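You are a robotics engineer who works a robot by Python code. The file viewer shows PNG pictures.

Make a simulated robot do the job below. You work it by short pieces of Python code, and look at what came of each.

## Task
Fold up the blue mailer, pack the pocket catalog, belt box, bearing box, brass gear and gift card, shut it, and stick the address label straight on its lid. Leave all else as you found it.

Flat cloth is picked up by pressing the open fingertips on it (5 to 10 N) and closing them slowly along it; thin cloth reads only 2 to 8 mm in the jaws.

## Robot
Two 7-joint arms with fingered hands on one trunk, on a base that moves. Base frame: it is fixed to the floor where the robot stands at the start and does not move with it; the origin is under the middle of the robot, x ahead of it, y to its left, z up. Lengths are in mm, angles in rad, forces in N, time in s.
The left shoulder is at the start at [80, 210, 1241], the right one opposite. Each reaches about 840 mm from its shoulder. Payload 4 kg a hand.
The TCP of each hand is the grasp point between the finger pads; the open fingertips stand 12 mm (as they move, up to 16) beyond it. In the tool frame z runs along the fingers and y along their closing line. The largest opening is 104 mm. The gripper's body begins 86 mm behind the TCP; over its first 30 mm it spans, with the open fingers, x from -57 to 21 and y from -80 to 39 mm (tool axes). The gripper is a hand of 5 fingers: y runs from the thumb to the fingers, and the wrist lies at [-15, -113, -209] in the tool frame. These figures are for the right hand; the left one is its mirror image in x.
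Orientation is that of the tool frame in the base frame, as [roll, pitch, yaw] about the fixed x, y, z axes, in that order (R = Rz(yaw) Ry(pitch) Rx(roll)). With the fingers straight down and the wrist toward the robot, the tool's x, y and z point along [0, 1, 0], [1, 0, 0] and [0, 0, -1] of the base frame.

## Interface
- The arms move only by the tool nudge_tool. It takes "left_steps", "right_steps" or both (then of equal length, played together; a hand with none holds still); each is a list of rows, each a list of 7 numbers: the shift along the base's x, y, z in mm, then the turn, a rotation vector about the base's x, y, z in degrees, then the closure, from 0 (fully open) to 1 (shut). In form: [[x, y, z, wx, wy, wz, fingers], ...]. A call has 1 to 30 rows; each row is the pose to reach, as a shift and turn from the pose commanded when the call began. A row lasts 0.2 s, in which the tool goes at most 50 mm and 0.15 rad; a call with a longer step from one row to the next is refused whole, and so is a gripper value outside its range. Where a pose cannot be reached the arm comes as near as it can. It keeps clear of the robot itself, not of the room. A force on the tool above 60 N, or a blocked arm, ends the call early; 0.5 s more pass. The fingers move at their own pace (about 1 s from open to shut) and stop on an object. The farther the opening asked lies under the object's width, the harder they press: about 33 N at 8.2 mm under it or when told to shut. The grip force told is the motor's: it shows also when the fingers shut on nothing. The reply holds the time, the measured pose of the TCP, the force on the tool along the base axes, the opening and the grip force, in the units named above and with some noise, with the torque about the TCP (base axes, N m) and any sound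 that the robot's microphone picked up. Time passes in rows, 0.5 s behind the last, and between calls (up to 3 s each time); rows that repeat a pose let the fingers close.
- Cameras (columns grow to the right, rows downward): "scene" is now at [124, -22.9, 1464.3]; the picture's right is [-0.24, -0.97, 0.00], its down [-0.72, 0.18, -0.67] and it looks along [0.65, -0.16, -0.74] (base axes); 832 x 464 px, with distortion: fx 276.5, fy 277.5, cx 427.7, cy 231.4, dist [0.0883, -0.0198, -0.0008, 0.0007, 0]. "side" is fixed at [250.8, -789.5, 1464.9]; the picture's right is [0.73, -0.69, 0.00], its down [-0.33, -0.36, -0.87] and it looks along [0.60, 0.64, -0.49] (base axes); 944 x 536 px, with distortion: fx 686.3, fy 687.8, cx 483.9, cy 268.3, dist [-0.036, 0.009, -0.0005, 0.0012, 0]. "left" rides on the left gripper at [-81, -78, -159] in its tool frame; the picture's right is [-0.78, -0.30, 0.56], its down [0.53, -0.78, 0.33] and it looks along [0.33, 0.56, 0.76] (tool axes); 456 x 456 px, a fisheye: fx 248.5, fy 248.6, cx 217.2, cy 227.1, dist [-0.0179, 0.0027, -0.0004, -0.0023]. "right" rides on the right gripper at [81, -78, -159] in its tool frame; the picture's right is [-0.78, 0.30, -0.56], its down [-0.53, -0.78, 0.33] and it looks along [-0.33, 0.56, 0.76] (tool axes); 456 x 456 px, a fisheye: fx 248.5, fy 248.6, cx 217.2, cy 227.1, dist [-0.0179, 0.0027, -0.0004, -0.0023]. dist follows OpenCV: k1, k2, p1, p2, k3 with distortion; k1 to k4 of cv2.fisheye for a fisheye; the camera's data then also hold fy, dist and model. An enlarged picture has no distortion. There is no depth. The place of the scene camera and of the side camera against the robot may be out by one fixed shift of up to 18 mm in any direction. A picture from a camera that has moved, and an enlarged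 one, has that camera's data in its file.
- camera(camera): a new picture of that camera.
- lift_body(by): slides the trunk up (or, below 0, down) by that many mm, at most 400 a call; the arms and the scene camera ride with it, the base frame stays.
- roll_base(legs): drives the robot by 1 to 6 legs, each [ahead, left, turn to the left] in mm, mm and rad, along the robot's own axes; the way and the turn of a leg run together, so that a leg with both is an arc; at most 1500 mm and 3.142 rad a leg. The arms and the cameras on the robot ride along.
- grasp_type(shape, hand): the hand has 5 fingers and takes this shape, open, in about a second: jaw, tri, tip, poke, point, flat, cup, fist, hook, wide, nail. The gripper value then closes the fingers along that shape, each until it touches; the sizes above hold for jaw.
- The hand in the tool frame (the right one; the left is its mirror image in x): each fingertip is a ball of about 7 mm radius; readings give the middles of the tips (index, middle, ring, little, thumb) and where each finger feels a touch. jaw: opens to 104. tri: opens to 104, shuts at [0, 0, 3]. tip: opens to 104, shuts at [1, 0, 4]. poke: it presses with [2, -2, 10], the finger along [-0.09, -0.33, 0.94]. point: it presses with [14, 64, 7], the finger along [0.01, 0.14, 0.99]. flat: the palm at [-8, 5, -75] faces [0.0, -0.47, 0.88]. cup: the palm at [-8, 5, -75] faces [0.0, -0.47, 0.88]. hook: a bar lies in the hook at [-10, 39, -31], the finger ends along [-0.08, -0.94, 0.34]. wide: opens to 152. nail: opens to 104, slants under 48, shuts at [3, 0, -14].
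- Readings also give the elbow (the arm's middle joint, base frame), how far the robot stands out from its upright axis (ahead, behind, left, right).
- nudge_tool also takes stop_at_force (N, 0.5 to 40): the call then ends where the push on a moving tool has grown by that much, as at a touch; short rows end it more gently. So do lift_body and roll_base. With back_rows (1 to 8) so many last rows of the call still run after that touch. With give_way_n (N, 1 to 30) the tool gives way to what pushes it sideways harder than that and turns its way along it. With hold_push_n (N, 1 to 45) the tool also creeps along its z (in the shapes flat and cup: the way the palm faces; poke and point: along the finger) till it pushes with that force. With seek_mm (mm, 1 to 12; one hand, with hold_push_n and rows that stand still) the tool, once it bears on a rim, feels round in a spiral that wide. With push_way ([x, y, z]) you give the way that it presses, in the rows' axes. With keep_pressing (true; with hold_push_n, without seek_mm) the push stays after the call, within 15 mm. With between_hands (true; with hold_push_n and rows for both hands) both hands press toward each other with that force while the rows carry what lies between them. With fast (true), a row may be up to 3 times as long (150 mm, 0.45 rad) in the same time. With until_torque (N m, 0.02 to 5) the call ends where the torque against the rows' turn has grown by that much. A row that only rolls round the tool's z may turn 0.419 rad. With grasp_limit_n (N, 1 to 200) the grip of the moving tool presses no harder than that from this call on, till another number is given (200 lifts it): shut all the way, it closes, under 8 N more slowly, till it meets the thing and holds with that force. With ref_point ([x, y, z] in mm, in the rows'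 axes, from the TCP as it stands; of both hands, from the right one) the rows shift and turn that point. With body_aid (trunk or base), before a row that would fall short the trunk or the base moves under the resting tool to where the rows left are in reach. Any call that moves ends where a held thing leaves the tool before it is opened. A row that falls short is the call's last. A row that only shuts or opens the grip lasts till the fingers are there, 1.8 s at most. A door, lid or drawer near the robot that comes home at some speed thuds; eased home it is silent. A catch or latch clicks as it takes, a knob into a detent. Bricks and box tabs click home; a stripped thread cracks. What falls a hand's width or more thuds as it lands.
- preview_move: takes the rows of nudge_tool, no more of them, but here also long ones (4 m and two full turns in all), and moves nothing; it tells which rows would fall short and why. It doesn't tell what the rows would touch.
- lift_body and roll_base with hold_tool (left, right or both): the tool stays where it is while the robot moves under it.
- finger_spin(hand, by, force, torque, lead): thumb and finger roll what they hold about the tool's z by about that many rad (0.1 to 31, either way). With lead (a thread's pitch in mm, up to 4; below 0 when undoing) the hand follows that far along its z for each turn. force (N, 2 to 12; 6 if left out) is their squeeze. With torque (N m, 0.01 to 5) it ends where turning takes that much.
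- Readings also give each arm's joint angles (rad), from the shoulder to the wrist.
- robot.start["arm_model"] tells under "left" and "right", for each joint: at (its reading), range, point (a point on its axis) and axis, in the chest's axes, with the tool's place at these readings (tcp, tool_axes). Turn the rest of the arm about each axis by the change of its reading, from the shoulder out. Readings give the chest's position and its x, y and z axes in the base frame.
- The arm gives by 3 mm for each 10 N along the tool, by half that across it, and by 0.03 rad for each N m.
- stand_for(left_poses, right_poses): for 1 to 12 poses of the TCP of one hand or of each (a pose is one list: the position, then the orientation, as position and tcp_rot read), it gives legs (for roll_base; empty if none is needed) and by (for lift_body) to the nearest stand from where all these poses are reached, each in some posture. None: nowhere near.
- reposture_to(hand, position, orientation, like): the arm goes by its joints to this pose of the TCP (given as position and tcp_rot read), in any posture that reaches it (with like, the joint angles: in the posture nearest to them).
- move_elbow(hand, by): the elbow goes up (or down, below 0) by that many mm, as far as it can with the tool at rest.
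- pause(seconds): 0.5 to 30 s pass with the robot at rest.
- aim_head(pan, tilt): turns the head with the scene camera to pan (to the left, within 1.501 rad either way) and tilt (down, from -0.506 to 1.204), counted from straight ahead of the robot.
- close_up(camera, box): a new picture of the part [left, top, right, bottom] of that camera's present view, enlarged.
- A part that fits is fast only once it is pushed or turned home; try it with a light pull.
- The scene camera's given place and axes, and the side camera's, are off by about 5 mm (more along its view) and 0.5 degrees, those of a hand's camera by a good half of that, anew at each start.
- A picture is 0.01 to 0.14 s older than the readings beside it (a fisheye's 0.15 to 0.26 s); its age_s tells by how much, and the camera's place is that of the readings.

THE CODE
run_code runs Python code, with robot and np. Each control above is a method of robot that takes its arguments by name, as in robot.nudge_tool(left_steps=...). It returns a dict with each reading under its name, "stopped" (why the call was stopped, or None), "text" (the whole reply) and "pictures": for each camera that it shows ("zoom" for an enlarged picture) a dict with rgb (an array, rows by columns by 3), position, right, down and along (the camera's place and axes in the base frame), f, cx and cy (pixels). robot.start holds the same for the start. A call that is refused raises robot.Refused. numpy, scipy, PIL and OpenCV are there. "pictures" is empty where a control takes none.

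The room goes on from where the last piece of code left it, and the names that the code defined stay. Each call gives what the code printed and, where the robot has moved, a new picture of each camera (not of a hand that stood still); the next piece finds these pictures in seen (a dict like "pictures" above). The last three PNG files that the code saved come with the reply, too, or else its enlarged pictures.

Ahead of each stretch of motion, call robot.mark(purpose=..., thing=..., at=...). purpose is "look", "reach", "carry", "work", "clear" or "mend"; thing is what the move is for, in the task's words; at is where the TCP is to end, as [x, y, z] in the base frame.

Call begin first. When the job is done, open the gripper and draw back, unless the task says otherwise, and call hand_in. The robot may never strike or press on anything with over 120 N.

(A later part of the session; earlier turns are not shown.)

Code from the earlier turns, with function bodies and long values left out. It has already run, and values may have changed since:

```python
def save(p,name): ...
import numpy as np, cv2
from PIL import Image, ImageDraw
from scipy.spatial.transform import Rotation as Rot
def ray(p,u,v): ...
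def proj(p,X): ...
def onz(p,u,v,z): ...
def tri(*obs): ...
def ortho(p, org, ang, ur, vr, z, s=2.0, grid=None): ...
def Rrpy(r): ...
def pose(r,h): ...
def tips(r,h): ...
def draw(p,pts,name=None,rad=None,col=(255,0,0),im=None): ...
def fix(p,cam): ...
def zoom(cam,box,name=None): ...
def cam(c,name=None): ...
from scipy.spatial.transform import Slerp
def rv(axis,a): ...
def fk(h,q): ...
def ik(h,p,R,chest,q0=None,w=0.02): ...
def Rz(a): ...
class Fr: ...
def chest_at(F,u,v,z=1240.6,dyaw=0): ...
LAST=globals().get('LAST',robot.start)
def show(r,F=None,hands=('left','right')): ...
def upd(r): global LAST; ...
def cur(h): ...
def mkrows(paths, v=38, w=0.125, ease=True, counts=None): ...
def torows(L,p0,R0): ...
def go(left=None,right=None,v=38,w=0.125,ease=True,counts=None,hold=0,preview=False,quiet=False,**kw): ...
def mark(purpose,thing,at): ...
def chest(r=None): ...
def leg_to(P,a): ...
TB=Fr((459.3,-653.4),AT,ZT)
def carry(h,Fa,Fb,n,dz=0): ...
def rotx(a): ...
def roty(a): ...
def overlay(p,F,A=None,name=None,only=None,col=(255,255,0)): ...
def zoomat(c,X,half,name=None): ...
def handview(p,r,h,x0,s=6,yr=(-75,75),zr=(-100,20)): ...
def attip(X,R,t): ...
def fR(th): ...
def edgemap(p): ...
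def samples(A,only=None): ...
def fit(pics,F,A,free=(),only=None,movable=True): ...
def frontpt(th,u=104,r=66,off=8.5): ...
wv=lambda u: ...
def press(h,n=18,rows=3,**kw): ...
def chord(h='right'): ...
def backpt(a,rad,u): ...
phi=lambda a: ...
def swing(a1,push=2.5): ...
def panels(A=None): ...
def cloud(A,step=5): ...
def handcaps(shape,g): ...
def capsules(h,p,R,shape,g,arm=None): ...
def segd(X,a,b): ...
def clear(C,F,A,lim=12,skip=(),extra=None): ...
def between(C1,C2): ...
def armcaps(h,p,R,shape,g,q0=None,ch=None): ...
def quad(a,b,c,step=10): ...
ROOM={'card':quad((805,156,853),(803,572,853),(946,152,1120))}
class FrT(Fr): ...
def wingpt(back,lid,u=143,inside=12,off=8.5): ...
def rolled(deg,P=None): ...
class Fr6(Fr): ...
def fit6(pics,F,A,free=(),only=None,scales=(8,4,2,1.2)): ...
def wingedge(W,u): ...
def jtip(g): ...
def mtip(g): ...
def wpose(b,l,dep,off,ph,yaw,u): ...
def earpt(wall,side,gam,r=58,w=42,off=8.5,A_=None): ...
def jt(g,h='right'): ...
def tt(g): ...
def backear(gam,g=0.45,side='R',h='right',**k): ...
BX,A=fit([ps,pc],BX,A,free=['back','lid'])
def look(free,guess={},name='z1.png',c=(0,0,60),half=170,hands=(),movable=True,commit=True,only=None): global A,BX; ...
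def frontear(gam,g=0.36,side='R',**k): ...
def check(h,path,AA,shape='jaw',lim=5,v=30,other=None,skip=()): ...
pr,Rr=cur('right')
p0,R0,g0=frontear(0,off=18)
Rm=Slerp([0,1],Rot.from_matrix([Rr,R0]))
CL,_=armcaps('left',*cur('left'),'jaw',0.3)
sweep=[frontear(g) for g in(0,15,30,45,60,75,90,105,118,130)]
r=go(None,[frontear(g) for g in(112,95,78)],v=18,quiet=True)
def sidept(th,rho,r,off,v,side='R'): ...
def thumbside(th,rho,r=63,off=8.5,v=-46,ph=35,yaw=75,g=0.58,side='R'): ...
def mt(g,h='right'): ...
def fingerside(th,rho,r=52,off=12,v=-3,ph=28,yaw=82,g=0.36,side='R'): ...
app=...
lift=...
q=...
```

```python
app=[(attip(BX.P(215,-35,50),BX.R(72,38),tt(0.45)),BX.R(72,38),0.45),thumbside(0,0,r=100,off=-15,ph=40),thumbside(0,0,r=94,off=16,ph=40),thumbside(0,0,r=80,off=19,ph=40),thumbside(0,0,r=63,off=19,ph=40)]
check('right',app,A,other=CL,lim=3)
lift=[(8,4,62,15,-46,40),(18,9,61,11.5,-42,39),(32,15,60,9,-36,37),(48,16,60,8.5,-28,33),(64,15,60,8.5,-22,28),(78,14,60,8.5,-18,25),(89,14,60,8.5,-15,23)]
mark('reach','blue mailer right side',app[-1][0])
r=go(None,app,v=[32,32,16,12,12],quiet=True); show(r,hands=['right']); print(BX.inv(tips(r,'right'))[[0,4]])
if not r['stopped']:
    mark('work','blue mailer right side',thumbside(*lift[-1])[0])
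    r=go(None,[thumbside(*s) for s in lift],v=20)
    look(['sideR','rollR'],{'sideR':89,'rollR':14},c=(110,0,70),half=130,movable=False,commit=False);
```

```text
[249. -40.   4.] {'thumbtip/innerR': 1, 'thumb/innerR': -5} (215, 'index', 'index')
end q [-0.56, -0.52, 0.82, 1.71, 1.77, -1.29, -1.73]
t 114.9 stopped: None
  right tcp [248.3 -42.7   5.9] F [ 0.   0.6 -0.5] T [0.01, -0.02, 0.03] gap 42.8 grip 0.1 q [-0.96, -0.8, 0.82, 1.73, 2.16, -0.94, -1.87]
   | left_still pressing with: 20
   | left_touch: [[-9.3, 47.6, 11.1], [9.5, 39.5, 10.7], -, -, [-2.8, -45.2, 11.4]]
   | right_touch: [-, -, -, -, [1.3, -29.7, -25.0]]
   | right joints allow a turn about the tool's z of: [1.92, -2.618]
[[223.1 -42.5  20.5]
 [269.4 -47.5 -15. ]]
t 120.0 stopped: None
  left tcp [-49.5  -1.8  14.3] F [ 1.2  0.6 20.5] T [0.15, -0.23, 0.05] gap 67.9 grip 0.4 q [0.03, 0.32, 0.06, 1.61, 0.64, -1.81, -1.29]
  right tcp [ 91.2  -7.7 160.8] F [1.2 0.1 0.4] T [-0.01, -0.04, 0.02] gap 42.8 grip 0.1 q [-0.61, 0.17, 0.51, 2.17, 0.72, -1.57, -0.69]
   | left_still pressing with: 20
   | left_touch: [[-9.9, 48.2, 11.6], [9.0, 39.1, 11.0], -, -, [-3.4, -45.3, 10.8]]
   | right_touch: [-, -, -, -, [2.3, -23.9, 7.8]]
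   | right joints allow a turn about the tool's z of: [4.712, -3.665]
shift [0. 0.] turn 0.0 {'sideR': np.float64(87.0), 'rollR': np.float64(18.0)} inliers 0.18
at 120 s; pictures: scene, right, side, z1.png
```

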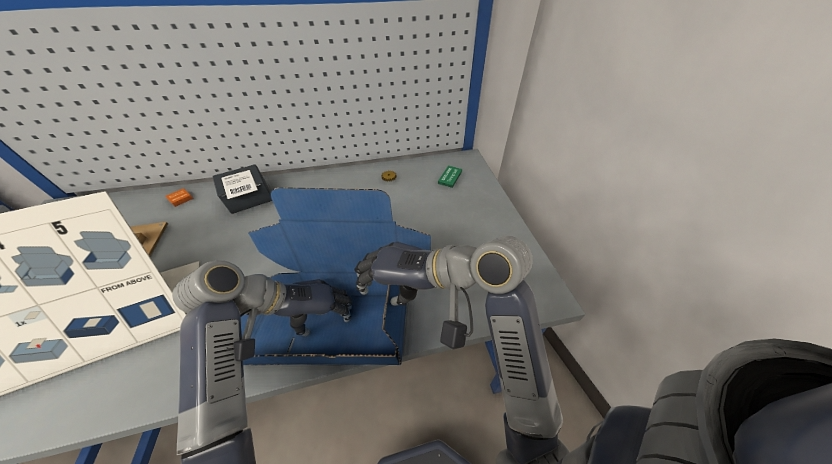

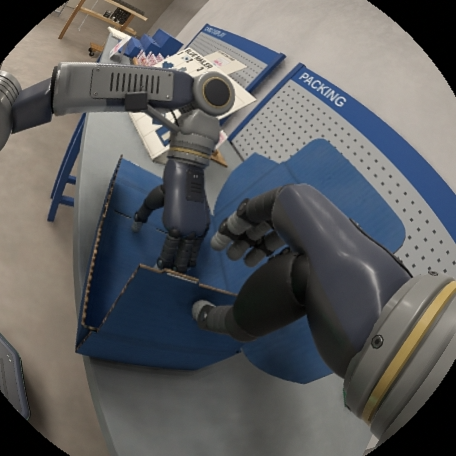

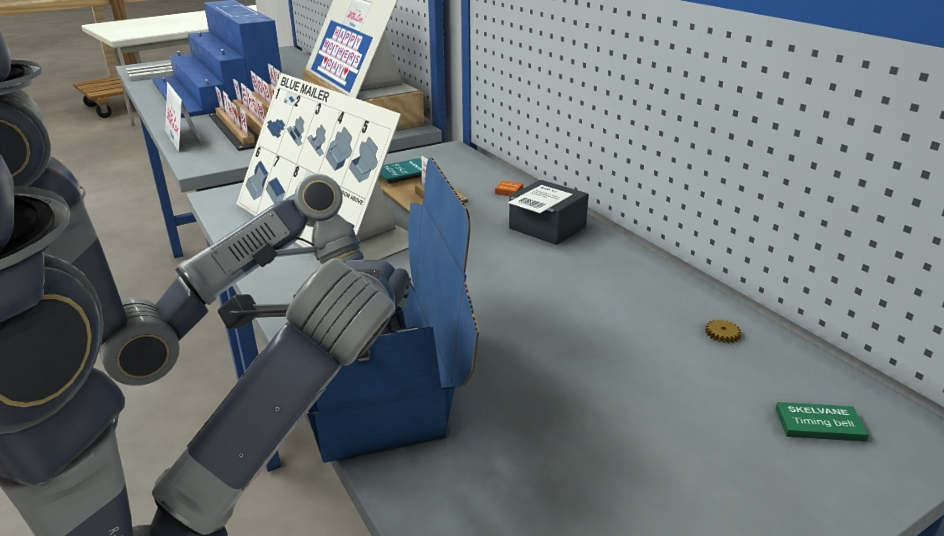

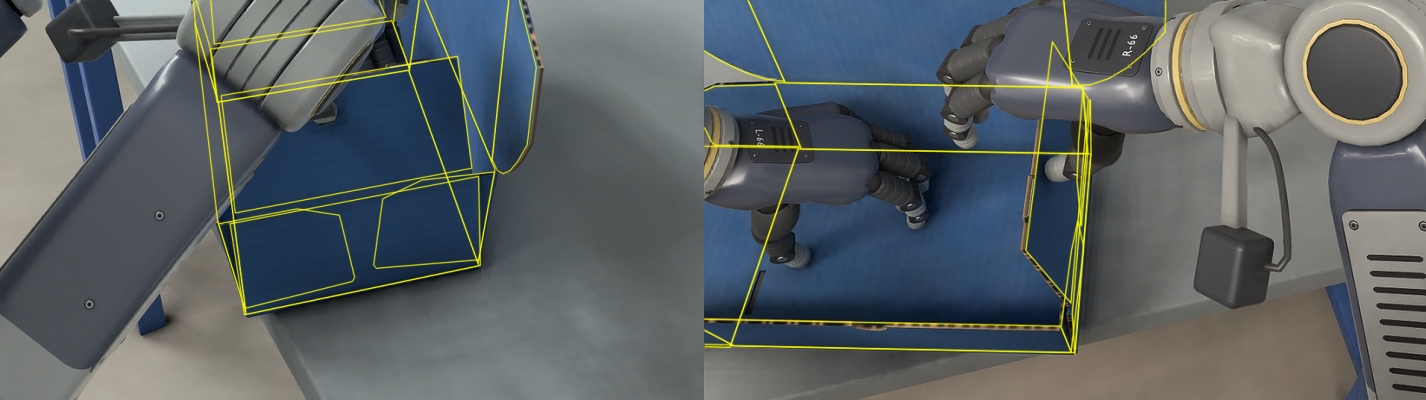

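```python
roll1=[(90,35,60,8.5,-13,18,78,0.58),(90,55,58,9,-12,13,80,0.6),(90,76,54,9.5,-12,9,82,0.66),(90,96,48,10,-12,6,83,0.72)]
q=None
for s in roll1:
    p,R,g=thumbside(*s); C,q=armcaps('right',p,R,'jaw',g,q); print(s[1],np.round(q,2).tolist(),clear(C,BX,{**A,'sideR':s[0],'rollR':s[1]},7),between(C,CL))
mark('work','blue mailer right side',thumbside(*roll1[-1])[0])
r=go(None,[thumbside(*s) for s in roll1],v=14,hold=1)
print(BX.inv(tips(r,'right')))
look(['sideR','rollR','back','front'],{'sideR':90,'rollR':96},c=(90,0,70),half=120,movable=False,commit=False);
```

```text
35 [-0.47, 0.28, 0.25, 2.06, 0.63, -1.61, -0.63] {'thumbtip/innerR': -1} (65, 'indextip', 'palm')
55 [-0.32, 0.33, 0.0, 1.97, 0.59, -1.61, -0.58] {'thumbtip/innerR': 0} (41, 'indextip', 'palm')
76 [-0.18, 0.35, -0.21, 1.9, 0.59, -1.58, -0.55] {'thumbtip/innerR': 1} (25, 'middletip', 'palm')
96 [-0.04, 0.35, -0.4, 1.86, 0.61, -1.56, -0.54] {'thumbtip/innerR': 1} (19, 'middle', 'palm')
t 122.2 stopped: None
  left tcp [-49.6  -1.9  14.3] F [ 0.6  1.5 19.7] T [0.12, -0.22, 0.02] gap 67.9 grip 0.4 q [0.03, 0.32, 0.06, 1.61, 0.64, -1.81, -1.28]
  right tcp [ 42.3 -11.6  97.3] F [-0.3 -0.1  2.6] T [-0.04, -0.04, 0.0] gap 29.6 grip 0.1 q [-0.7, 0.34, 0.38, 1.88, 0.43, -1.67, -0.72]
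   | left_still pressing with: 20
   | left_touch: [[-10.5, 48.4, 11.2], [9.3, 38.8, 11.3], -, -, [-2.2, -44.6, 12.2]]
   | right_touch: [-, -, -, -, [3.5, -27.2, 11.5]]
   | right joints allow a turn about the tool's z of: [4.189, -3.142]
[[ 20.5 -15.2  94.9]
 [ 22.8   2.   95.3]
 [ 22.8  17.6  99.4]
 [ 25.2  33.5 112.1]
 [ 64.6 -15.   91.8]]
shift [ 0. -0.] turn -0.0 {'sideR': np.float64(88.2), 'rollR': np.float64(98.0), 'back': np.float64(81.3), 'front': np.float64(84.5)} inliers 0.21
at 122 s; pictures: scene, right, side, z1.png
```

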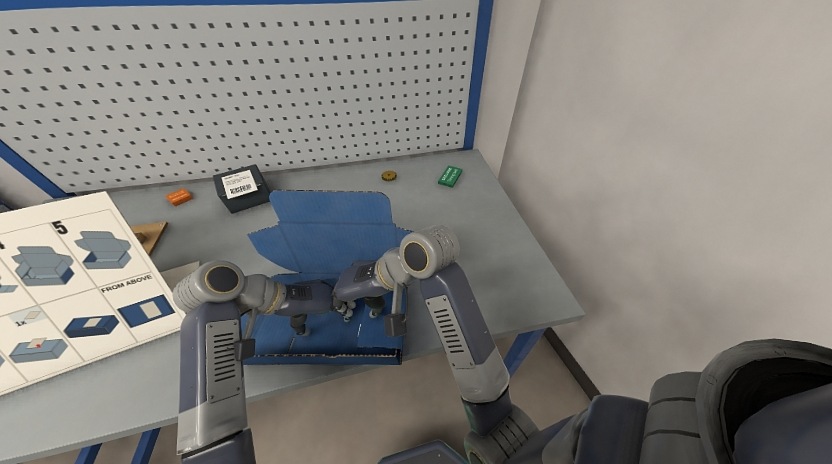

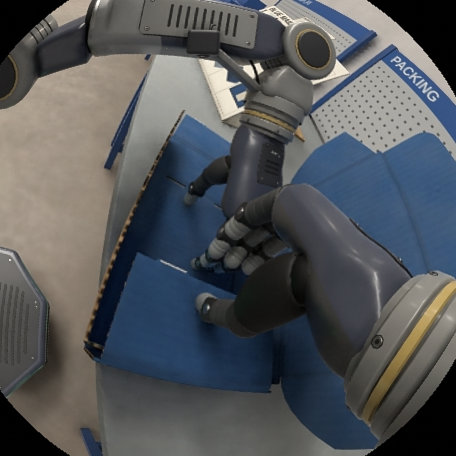

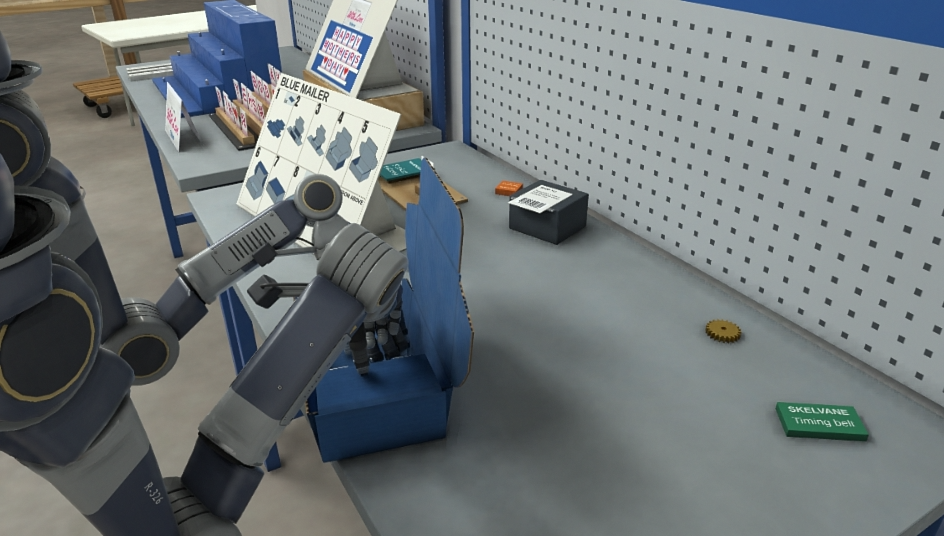

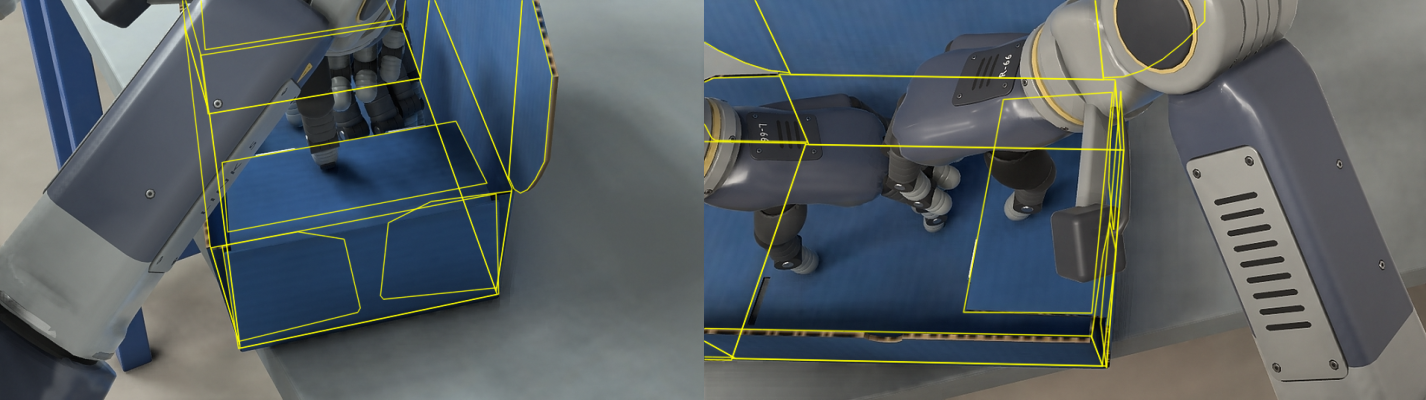

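```python
def tp(u,w,g,ph,v=-12,yaw=84,su=1): R=BX.R(su*yaw,ph); return attip(BX.P(su*u,v,w),R,tt(g)),R,g
def fp(u,w,g,ph,v=1,yaw=84,su=1): R=BX.R(su*yaw,ph); return attip(BX.P(su*u,v,w),R,mt(g,'right' if su>0 else 'left')),R,g
path=[tp(66,92,0.84,4),tp(69,92,0.96,1),fp(53,89.5,0.96,-6),fp(55,89,0.75,-9),fp(57,89,0.52,-8),fp(58,89,0.30,-6),fp(58,89,0.28,8),fp(59,88,0.33,24)]
for p,R,g in path: print(BX.inv(p+R@mt(g)).round(),BX.inv(p+R@tt(g)).round())
r=go(None,path,v=12,w=0.1,counts=[1,2,1,1.5,1.5,2,0,0],hold=1)
print(BX.inv(tips(r,'right')))
look(['sideR','rollR','back','front'],{'sideR':89,'rollR':100},c=(90,0,70),half=120,movable=False,commit=False);
```

```text
[36.  2. 93.] [ 66. -12.  92.]
[51.  1. 91.] [ 69. -12.  92.]
[53.  1. 90.] [ 71. -12.  93.]
[55.  1. 89.] [ 94. -14.  97.]
[57.  1. 89.] [120. -17. 100.]
[58.  1. 89.] [144. -19. 100.]
[58.  1. 89.] [146. -19.  78.]
[59.  1. 88.] [135. -18.  55.]
t 126.2 stopped: None
  left tcp [-49.6  -1.9  14.3] F [ 0.4  1.3 19.9] T [0.07, -0.2, 0.03] gap 67.9 grip 0.6 q [0.03, 0.32, 0.06, 1.61, 0.64, -1.81, -1.29]
  right tcp [ 98.9 -12.2  73.4] F [0.5 0.4 0.5] T [0.0, 0.01, -0.03] gap 73.6 grip 0.0 q [-0.56, 0.0, 0.52, 1.94, 0.95, -1.42, -1.05]
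   | left_still pressing with: 20
   | left_touch: [[-10.2, 48.0, 11.2], [8.8, 38.6, 11.0], -, -, [-3.9, -45.5, 11.4]]
   | right joints allow a turn about the tool's z of: [2.269, -3.665]
[[ 58.3 -13.8  87.6]
 [ 60.9   3.   86.1]
 [ 61.8  18.5  90.5]
 [ 67.9  33.4 102.9]
 [142.  -17.5  51.4]]
shift [-0. -0.] turn -0.0 {'sideR': np.float64(112.3), 'rollR': np.float64(104.6), 'back': np.float64(84.3), 'front': np.float64(85.3)} inliers 0.27
at 126 s; pictures: scene, right, side, z1.png
```

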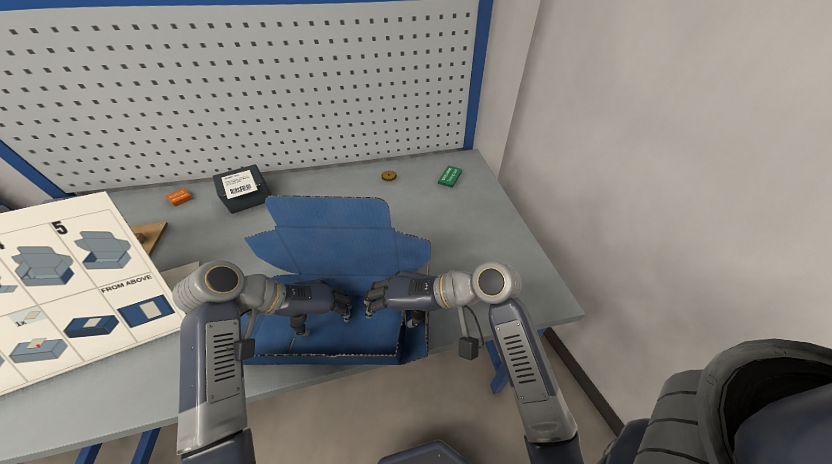

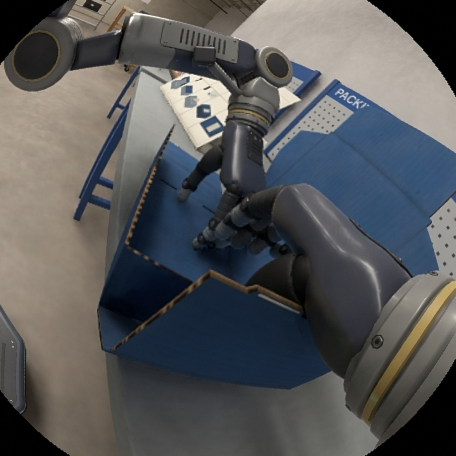

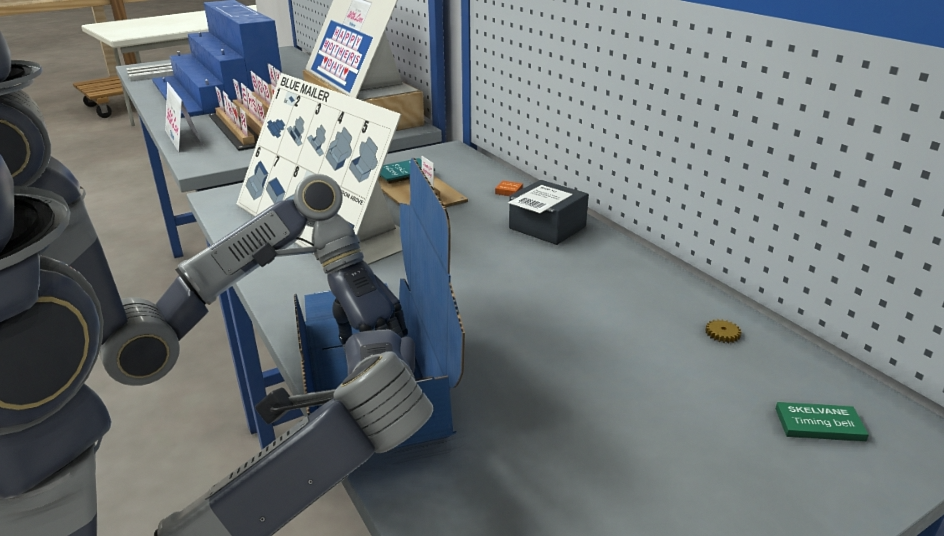

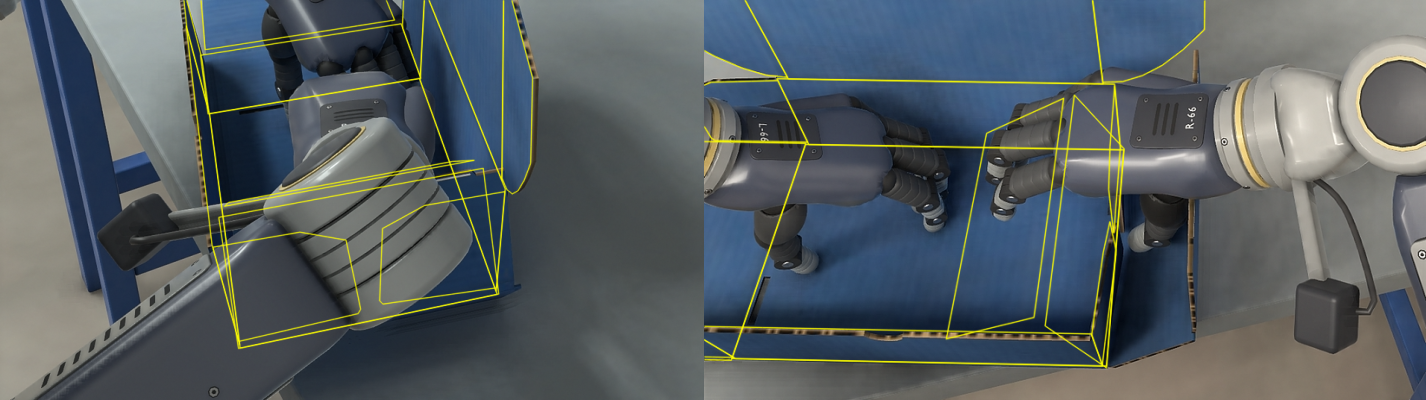

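```python
A['back']=84
F2,A2=look(['sideR','rollR'],{'sideR':35,'rollR':60},c=(150,0,60),half=120,movable=False,commit=False,hands=['right'],only=['sideR','innerR'])
overlay(cam('right'),BX,A2,'z2.png')
C,_=armcaps('right',*cur('right'),'jaw',0.33); print(clear(C,BX,A2,15))
```

```text
shift [-0.  0.] turn -0.0 {'sideR': np.float64(44.4), 'rollR': np.float64(48.5)} inliers 0.33
{'flange/innerR': 14, 'palm/innerR': 0, 'thumbtip/frontR': 6, 'thumb/frontR': 10, 'thumb/innerR': 13, 'thumbbase/innerR': 1}
at 126 s; pictures: z1.png, z2.png
```

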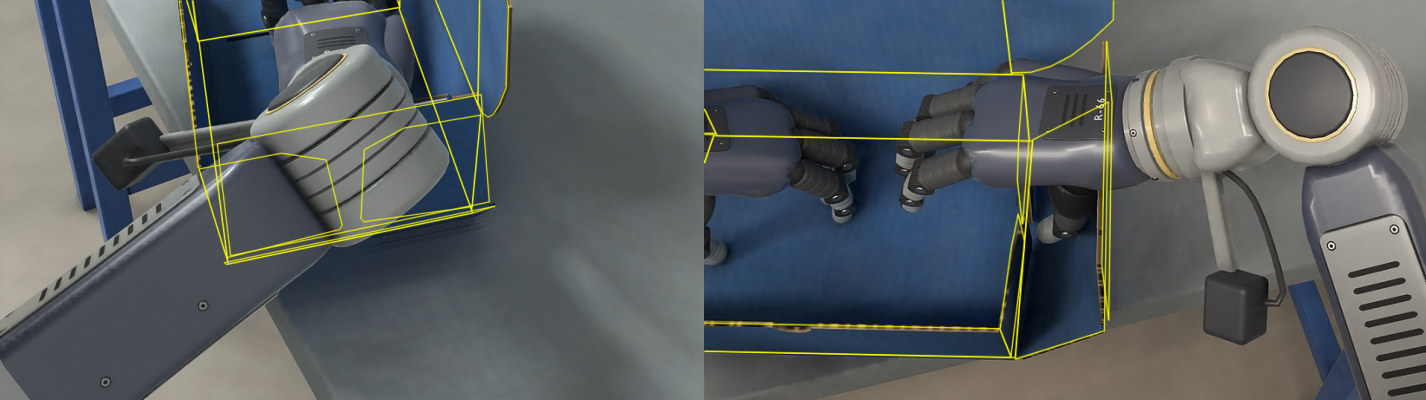

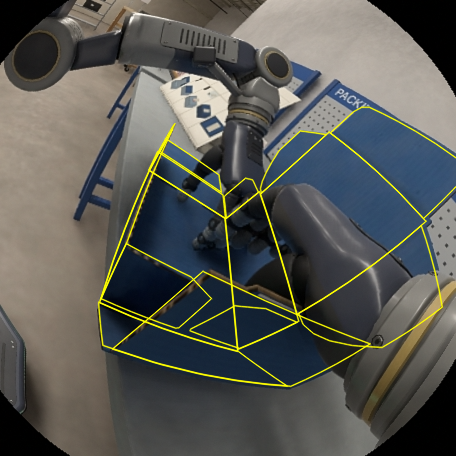

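```python
A.update({'sideR':44,'rollR':49})
pr,Rr=cur('right')
st0=fingerside(44,49,r=54,off=28,v=0,ph=26,g=0.36)
app=[(pr+BX.D(-8,0,45),BX.R(84,20),0.36),(pr+BX.D(5,0,100),BX.R(84,12),0.36),fp(150,168,0.36,12),fp(205,160,0.36,20),st0]
check('right',app,A,other=CL,lim=6)
push=[(44,49,54,17,0,26),(54,56,54,15.5,0,27),(67,61,54,14,0,27),(79,63,54,12.5,0,27),(89,66,54,11,0,27)]
path=[fingerside(*s,g=0.36) for s in push]+[fingerside(90,82,54,10,0,26,g=0.40),fingerside(90,98,54,9.5,0,23,g=0.41)]
q=None
for (p,R,g),(a,b) in zip(path,[s[:2] for s in push]+[(90,82),(90,98)]):
    C,q=armcaps('right',p,R,'jaw',g,q); print(a,b,BX.inv(p+R@tt(g)).round(),clear(C,BX,{**A,'sideR':a,'rollR':b},6),between(C,CL))
```

```text
[ 96. -12.  88.] {'thumbtip/frontR': 3} (56, 'middletip', 'index')
end q [1.3, 0.02, -0.75, 2.02, 1.21, -1.89, -1.2]
44 49 [266. -21.  84.] {} (188, 'middletip', 'index')
54 56 [235. -21.  93.] {'indextip/innerR': 5} (165, 'middletip', 'index')
67 61 [200. -21.  97.] {'indextip/innerR': 4, 'middletip/innerR': 5} (134, 'middletip', 'index')
79 63 [169. -21.  94.] {'indextip/innerR': 3, 'middletip/innerR': 4} (105, 'indextip', 'palm')
89 66 [145. -21.  84.] {'indextip/innerR': 2, 'middletip/innerR': 2} (79, 'middletip', 'palm')
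90 82 [132. -21.  71.] {'thumbtip/frontR': 1, 'thumbtip/sideR': 2, 'indextip/innerR': 2, 'middletip/innerR': 1, 'ringtip/innerR': 5} (64, 'middletip', 'index')
90 98 [129. -21.  59.] {'thumbtip/frontR': -2, 'thumbtip/sideR': -1, 'thumb/frontR': 3, 'thumb/sideR': 4, 'indextip/innerR': 2, 'middletip/innerR': 1, 'ringtip/innerR': 4} (54, 'middletip', 'index')
at 126 s; pictures: none, as the robot has not moved
```

```python
mark('mend','blue mailer right side',st0[0])
r=go(None,app,v=32,quiet=True); print(r['stopped'],BX.inv(tips(r,'right'))[1])
mark('work','blue mailer right side',path[-1][0])
r=go(None,path,v=17,hold=1)
print(BX.inv(tips(r,'right')))
look(['sideR','rollR','back','front'],{'sideR':90,'rollR':98},c=(90,0,70),half=120,movable=False,commit=False);
```

```text
None [207.7  -0.3 118. ]
t 131.8 stopped: None
  left tcp [-49.5  -1.9  14.3] F [ 1.  -0.  20.3] T [0.12, -0.22, 0.02] gap 68.4 grip 1.1 q [0.03, 0.32, 0.06, 1.61, 0.64, -1.81, -1.29]
  right tcp [ 94.4 -14.7  77.3] F [ 1.  -0.4  0.8] T [0.03, 0.05, -0.01] gap 64.3 grip 10.7 q [0.2, -0.0, -0.28, 1.98, 0.89, -1.4, -0.98]
   | left_still pressing with: 20
   | left_touch: [[-9.7, 47.8, 10.6], [8.8, 38.5, 12.2], -, -, [-2.7, -46.2, 11.7]]
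   | right_touch: [-, [-9.8, 37.4, 12.7], -, -, -]
   | right joints allow a turn about the tool's z of: [2.094, -3.491]
[[ 57.7 -16.1  88.2]
 [ 60.    0.5  88.1]
 [ 61.6  16.7  92.2]
 [ 71.9  30.4 100.9]
 [130.4 -19.3  58.5]]
shift [0. 0.] turn -0.0 {'sideR': np.float64(94.0), 'rollR': np.float64(93.2), 'back': np.float64(83.3), 'front': np.float64(84.5)} inliers 0.27
at 132 s; pictures: scene, right, side, z1.png
```

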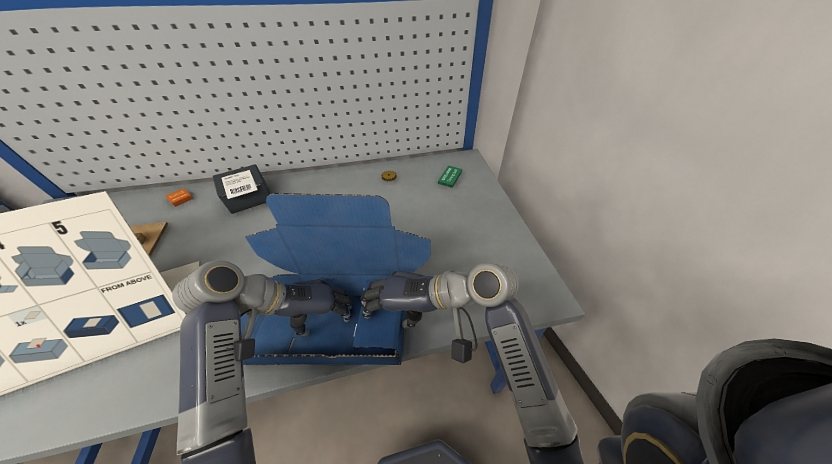

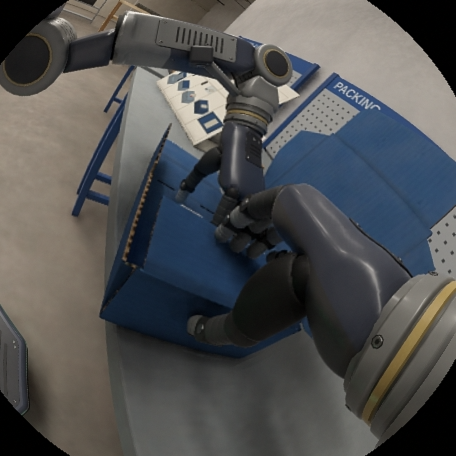

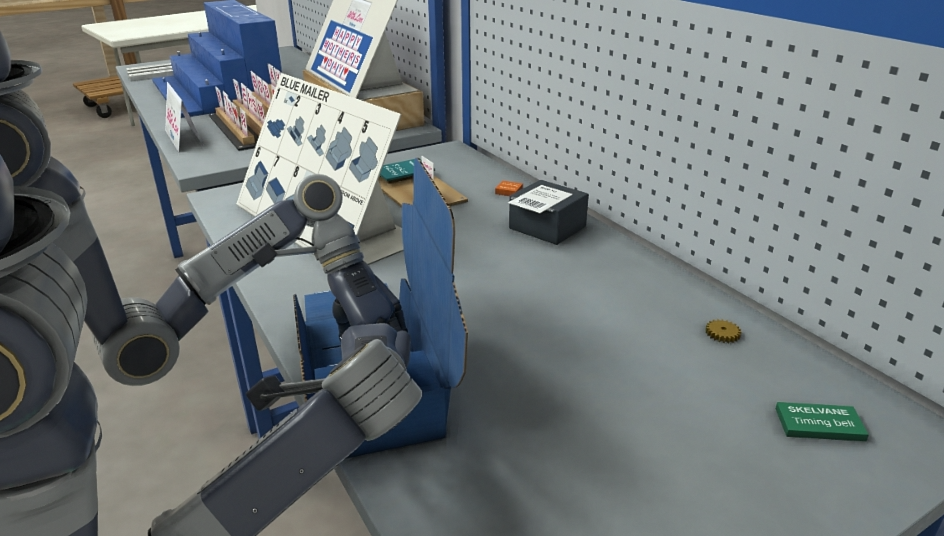

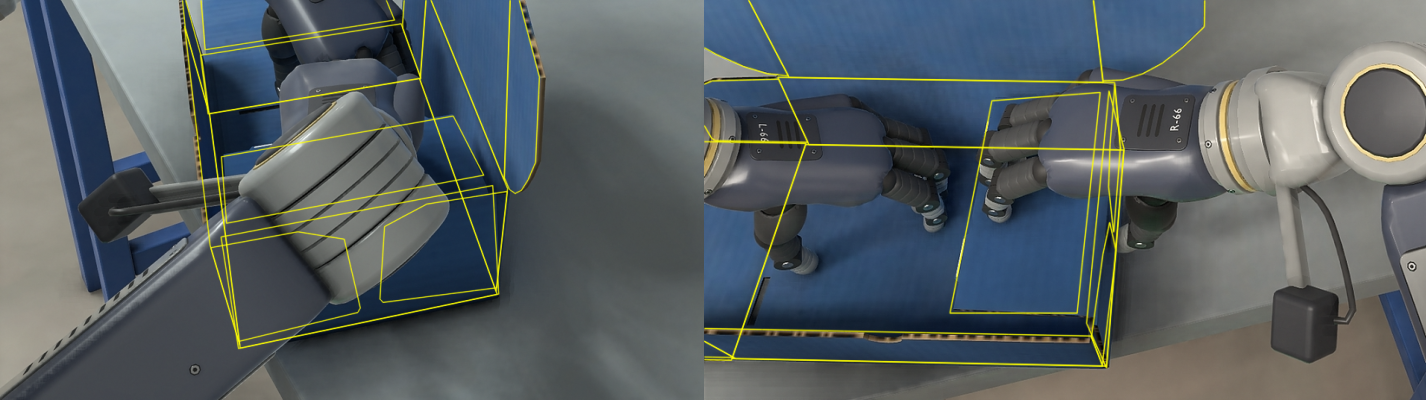

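```python
def pinch(F,T,v=-12,yaw=86,su=1):
    F=np.array(F,float);T=np.array(T,float); d=F-T; s=np.linalg.norm(d); g=float(np.clip(1-(s-15)/104,0,1)); ph=np.degrees(np.arctan2(d[1],-d[0]))+np.degrees(np.arctan2(1.5,s))
    R=BX.R(su*yaw,ph); return attip(BX.P(su*T[0],v,T[1]),R,tt(g)),R,g
seq=[((62,76),(130,53),-17,84),((65,63),(130,47),-16,85),((72,49),(130,40),-15,87),((85,37),(130,34),-14,88),((96,32),(129.5,31),-14,89),((104,31),(129.5,31),-14,89)]
path=[pinch(*s) for s in seq]
mark('work','blue mailer right side',path[-1][0])
r=go(None,path,v=8,w=0.08,counts=[2,2,2,2,2,2],hold=1)
print(BX.inv(tips(r,'right')))
look(['sideR','back','front'],{'sideR':90,'rollR':175},c=(90,0,50),half=110,movable=False,commit=False); zoom('left',[130,60,330,200],'z2.png');
```

```text
t 135.1 stopped: None
  left tcp [-49.4  -1.9  14.3] F [-0.7  1.  19.1] T [0.18, -0.27, 0.06] gap 68.3 grip 0.4 q [0.03, 0.32, 0.06, 1.61, 0.64, -1.81, -1.28]
  right tcp [115.4 -13.4  34.2] F [ 2.3  0.3 -0.4] T [0.03, -0.01, -0.03] gap 24.8 grip 14.8 q [0.24, 0.15, -0.47, 1.88, 0.66, -1.6, -0.89]
   | left_still pressing with: 20
   | left_touch: [[-10.1, 49.3, 11.5], [8.9, 39.5, 11.1], -, -, [-3.9, -45.9, 10.5]]
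   | right_touch: [[5.7, 10.9, 3.2], [-11.2, 11.0, 2.4], -, -, [-0.3, -7.6, 1.1]]
   | right joints allow a turn about the tool's z of: [2.094, -3.142]
[[ 98.9 -19.1  31.2]
 [ 98.9  -2.6  32.4]
 [ 93.8  14.6  35.5]
 [100.   28.5  47.3]
 [129.1 -13.3  32.6]]
shift [-0.  0.] turn 0.0 {'sideR': np.float64(91.8), 'back': np.float64(84.4), 'front': np.float64(85.5)} inliers 0.16
at 135 s; pictures: scene, right, side, z1.png, z2.png
```

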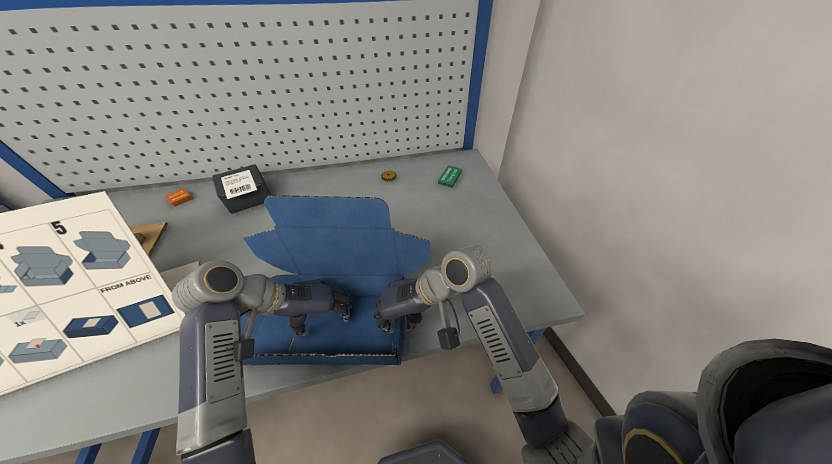

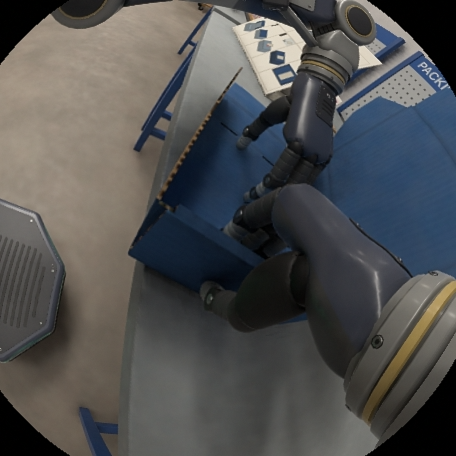

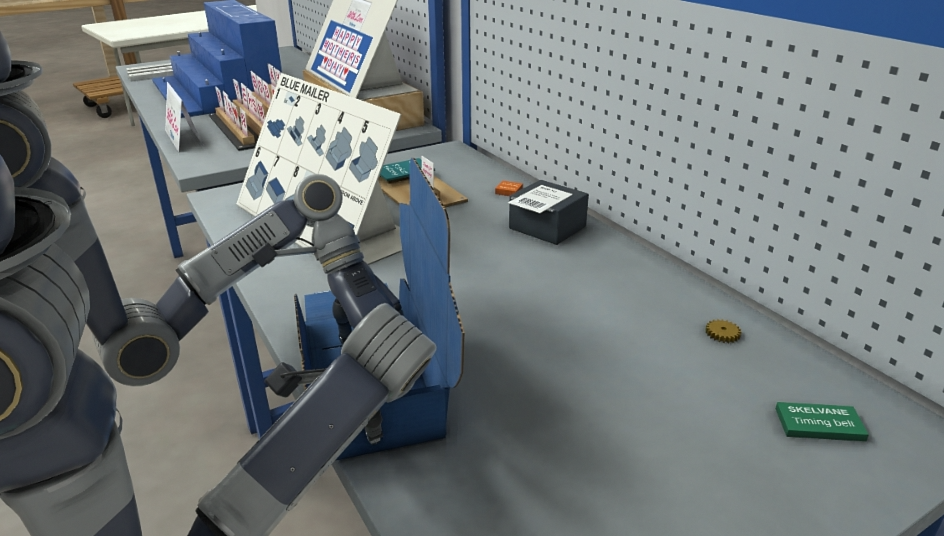

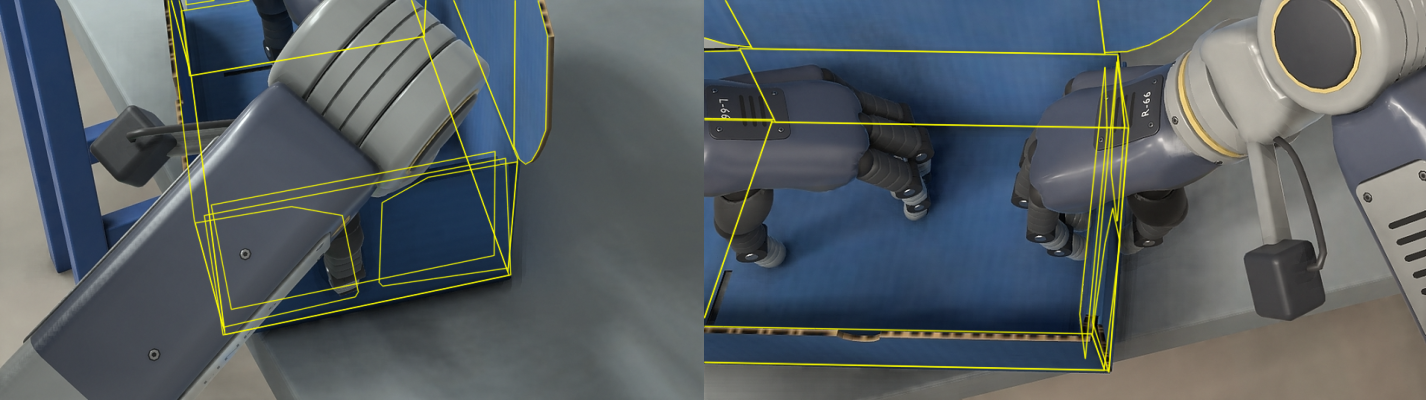

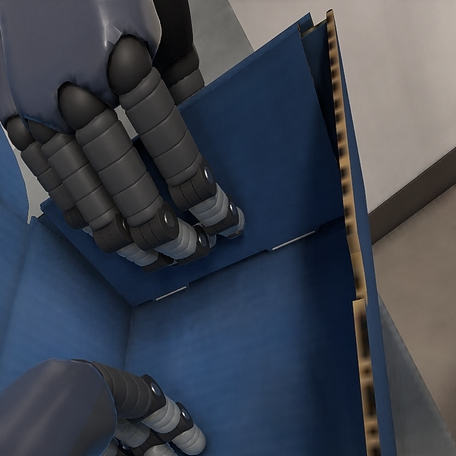

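```python
pr,Rr=cur('right')
r=go(None,[(pr+BX.D(1.5,0,0),Rr,1.0)],counts=[3],hold=3)
print(BX.inv(tips(r,'right'))); zoom('left',[130,60,330,200],'z2.png');
```

```text
t 137.2 stopped: None
  left tcp [-49.7  -1.8  14.3] F [-0.5  1.7 19.8] T [0.13, -0.29, 0.02] gap 68.3 grip 0.9 q [0.03, 0.32, 0.06, 1.61, 0.64, -1.81, -1.29]
  right tcp [118.3 -15.4  34.7] F [ 5.9 -0.9  0. ] T [-0.01, -0.0, 0.08] gap 10.0 grip 31.6 q [0.24, 0.15, -0.46, 1.88, 0.67, -1.61, -0.9]
   | left_mean force: [1.54, 0.74, 19.36]
   | left_still pressing with: 20
   | left_touch: [[-9.2, 48.0, 11.5], [9.7, 39.4, 10.6], -, -, [-2.1, -46.9, 11.4]]
   | right_mean force: [-3.07, -4.91, 0.67]
   | right_touch: [[6.0, 4.9, 2.4], [-10.9, 6.1, 2.1], [-27.5, 5.8, -1.0], [-41.3, 6.9, -13.0], [0.3, -3.9, 0.5]]
   | right joints allow a turn about the tool's z of: [2.094, -3.142]
[[107.3 -21.3  32.2]
 [106.9  -4.3  33.2]
 [106.5  11.7  35.7]
 [107.5  27.   48.3]
 [125.3 -15.3  33.8]]
at 137 s; pictures: scene, right, side, z2.png
```

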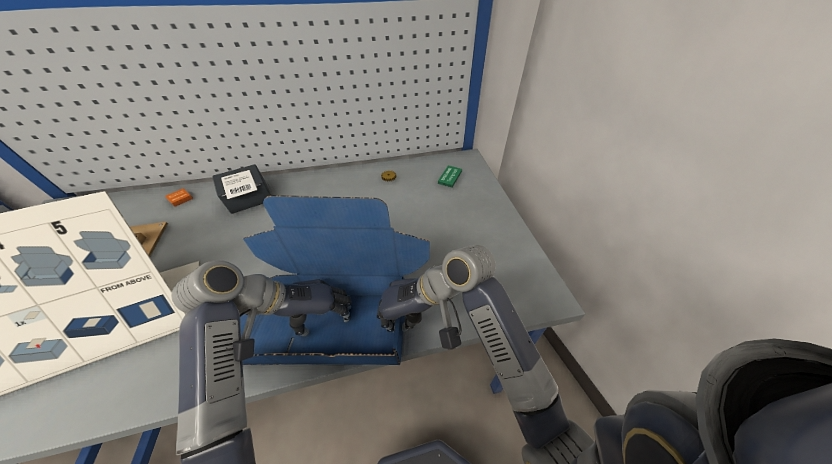

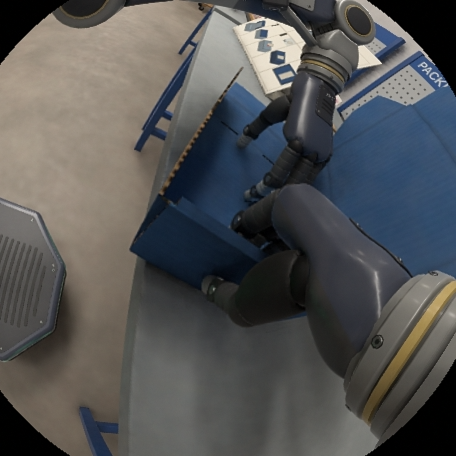

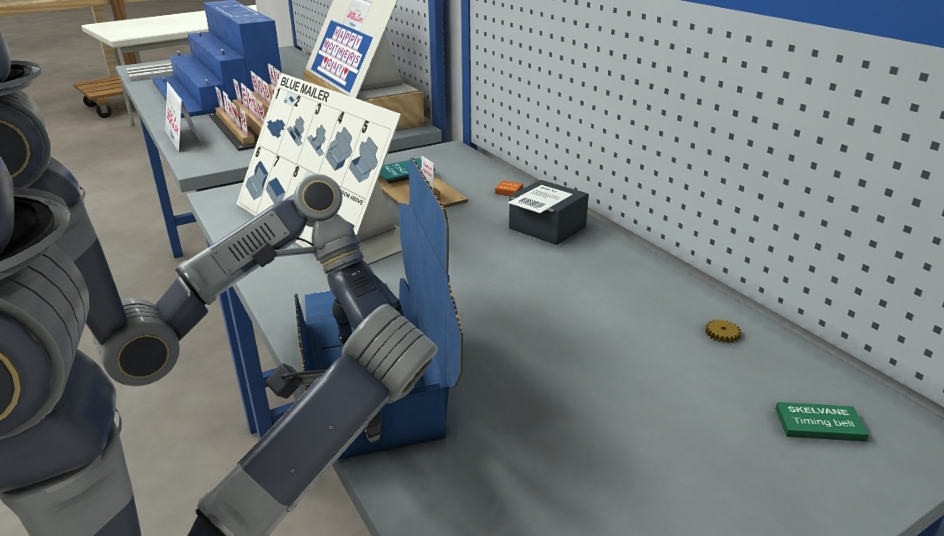

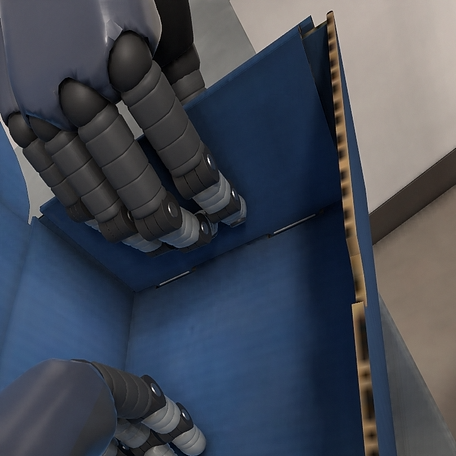

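```python
print(LAST.keys())
pl_=cam('left')
uv=proj(pl_,BX.P([[113,-41,3],[113,41,3]])); print(uv)
ims=[]
for u,v in uv:
    z=zoom('left',[u-25,v-25,u+25,v+25]); im=np.asarray(z['rgb']).astype(float); ims.append(np.clip(255*(im/255)**0.6*1.2,0,255).astype(np.uint8))
Image.fromarray(np.hstack(ims)).save('z1.png')
z=zoomat('scene',BX.P(105,0,3),60); im=np.asarray(z['rgb']).astype(float); Image.fromarray(np.clip(255*(im/255)**0.6*1.2,0,255).astype(np.uint8)).save('z2.png')
```

```text
dict_keys(['stopped', 'text', 't', 'left_position', 'left_tcp_rot', 'left_wrist_force', 'left_mean force', 'left_still pressing with', 'left_ft_torque', 'left_finger_gap', 'left_grip_force', 'left_shape', 'left_fingertips', 'left_touch', 'left_joint angles', 'left_elbow', 'right_position', 'right_tcp_rot', 'right_wrist_force', 'right_mean force', 'right_ft_torque', 'right_finger_gap', 'right_grip_force', 'right_shape', 'right_fingertips', 'right_touch', 'right_joint angles', 'right_elbow', "right joints allow a turn about the tool's z of", 'trunk travel left (down, up)', 'robot x, y, heading', 'stands out', 'chest position', 'chest axes', 'head pan, tilt', 'pictures'])
[[264.  113.7]
 [201.1 138.1]]
at 137 s; pictures: z1.png, z2.png
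```

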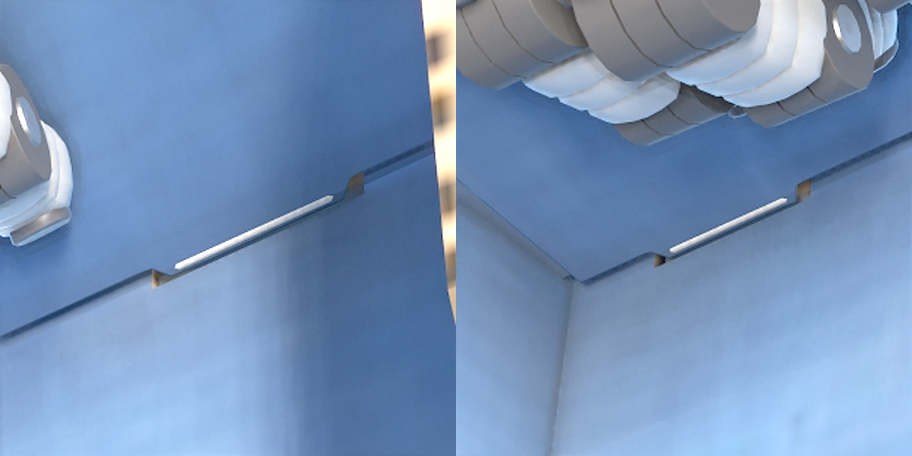

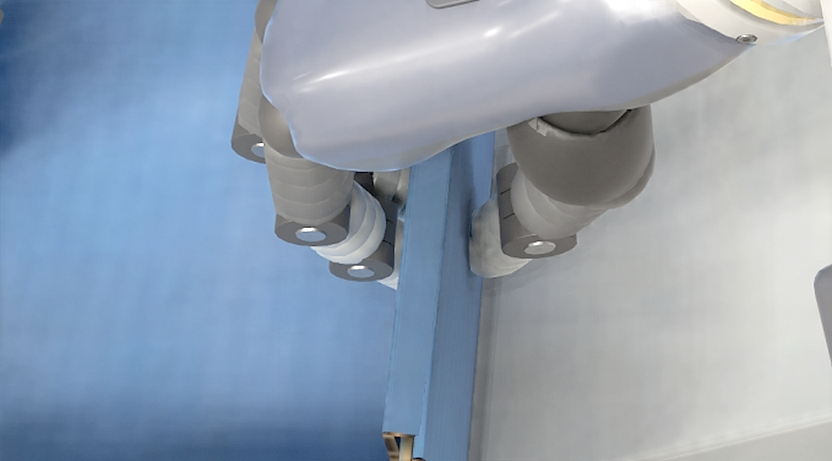

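```python
pr,Rr=cur('right')
r=go(None,[(pr+BX.D(1.5,0,0),Rr,0.92),(pr+BX.D(1.5,0,0),Rr,0.76)],counts=[2,2],hold=2)
print(BX.inv(tips(r,'right')))
def bright(z,g=0.6): im=np.asarray(z['rgb']).astype(float); return np.clip(255*(im/255)**g*1.15,0,255).astype(np.uint8)
ims=[bright(zoom('left',[u-25,v-25,u+25,v+25])) for u,v in uv]
Image.fromarray(np.hstack(ims)).save('z1.png')
```

```text
t 139.4 stopped: None
  left tcp [-50.1  -1.6  13.8] F [ 0.   1.8 19.6] T [0.13, -0.24, 0.04] gap 68.6 grip 0.1 q [0.03, 0.32, 0.06, 1.61, 0.64, -1.81, -1.28]
  right tcp [118.  -15.6  35.2] F [ 0.4  0.4 -1. ] T [-0.01, 0.0, 0.01] gap 24.5 grip 0.0 q [0.24, 0.15, -0.46, 1.88, 0.67, -1.6, -0.9]
   | left_mean force: [1.26, -0.29, 19.78]
   | left_still pressing with: 20
   | left_touch: [[-9.3, 48.7, 11.0], [9.2, 39.1, 11.1], -, -, [-4.4, -45.9, 10.7]]
   | right_mean force: [0.12, -0.28, 0.1]
   | right joints allow a turn about the tool's z of: [2.094, -3.142]
[[ 97.7 -20.9  32.4]
 [ 99.1  -3.9  32.3]
 [ 98.8  12.9  36.4]
 [ 98.   27.5  47.8]
 [138.1 -16.6  31.8]]
at 139 s; pictures: scene, right, side, z1.png
```

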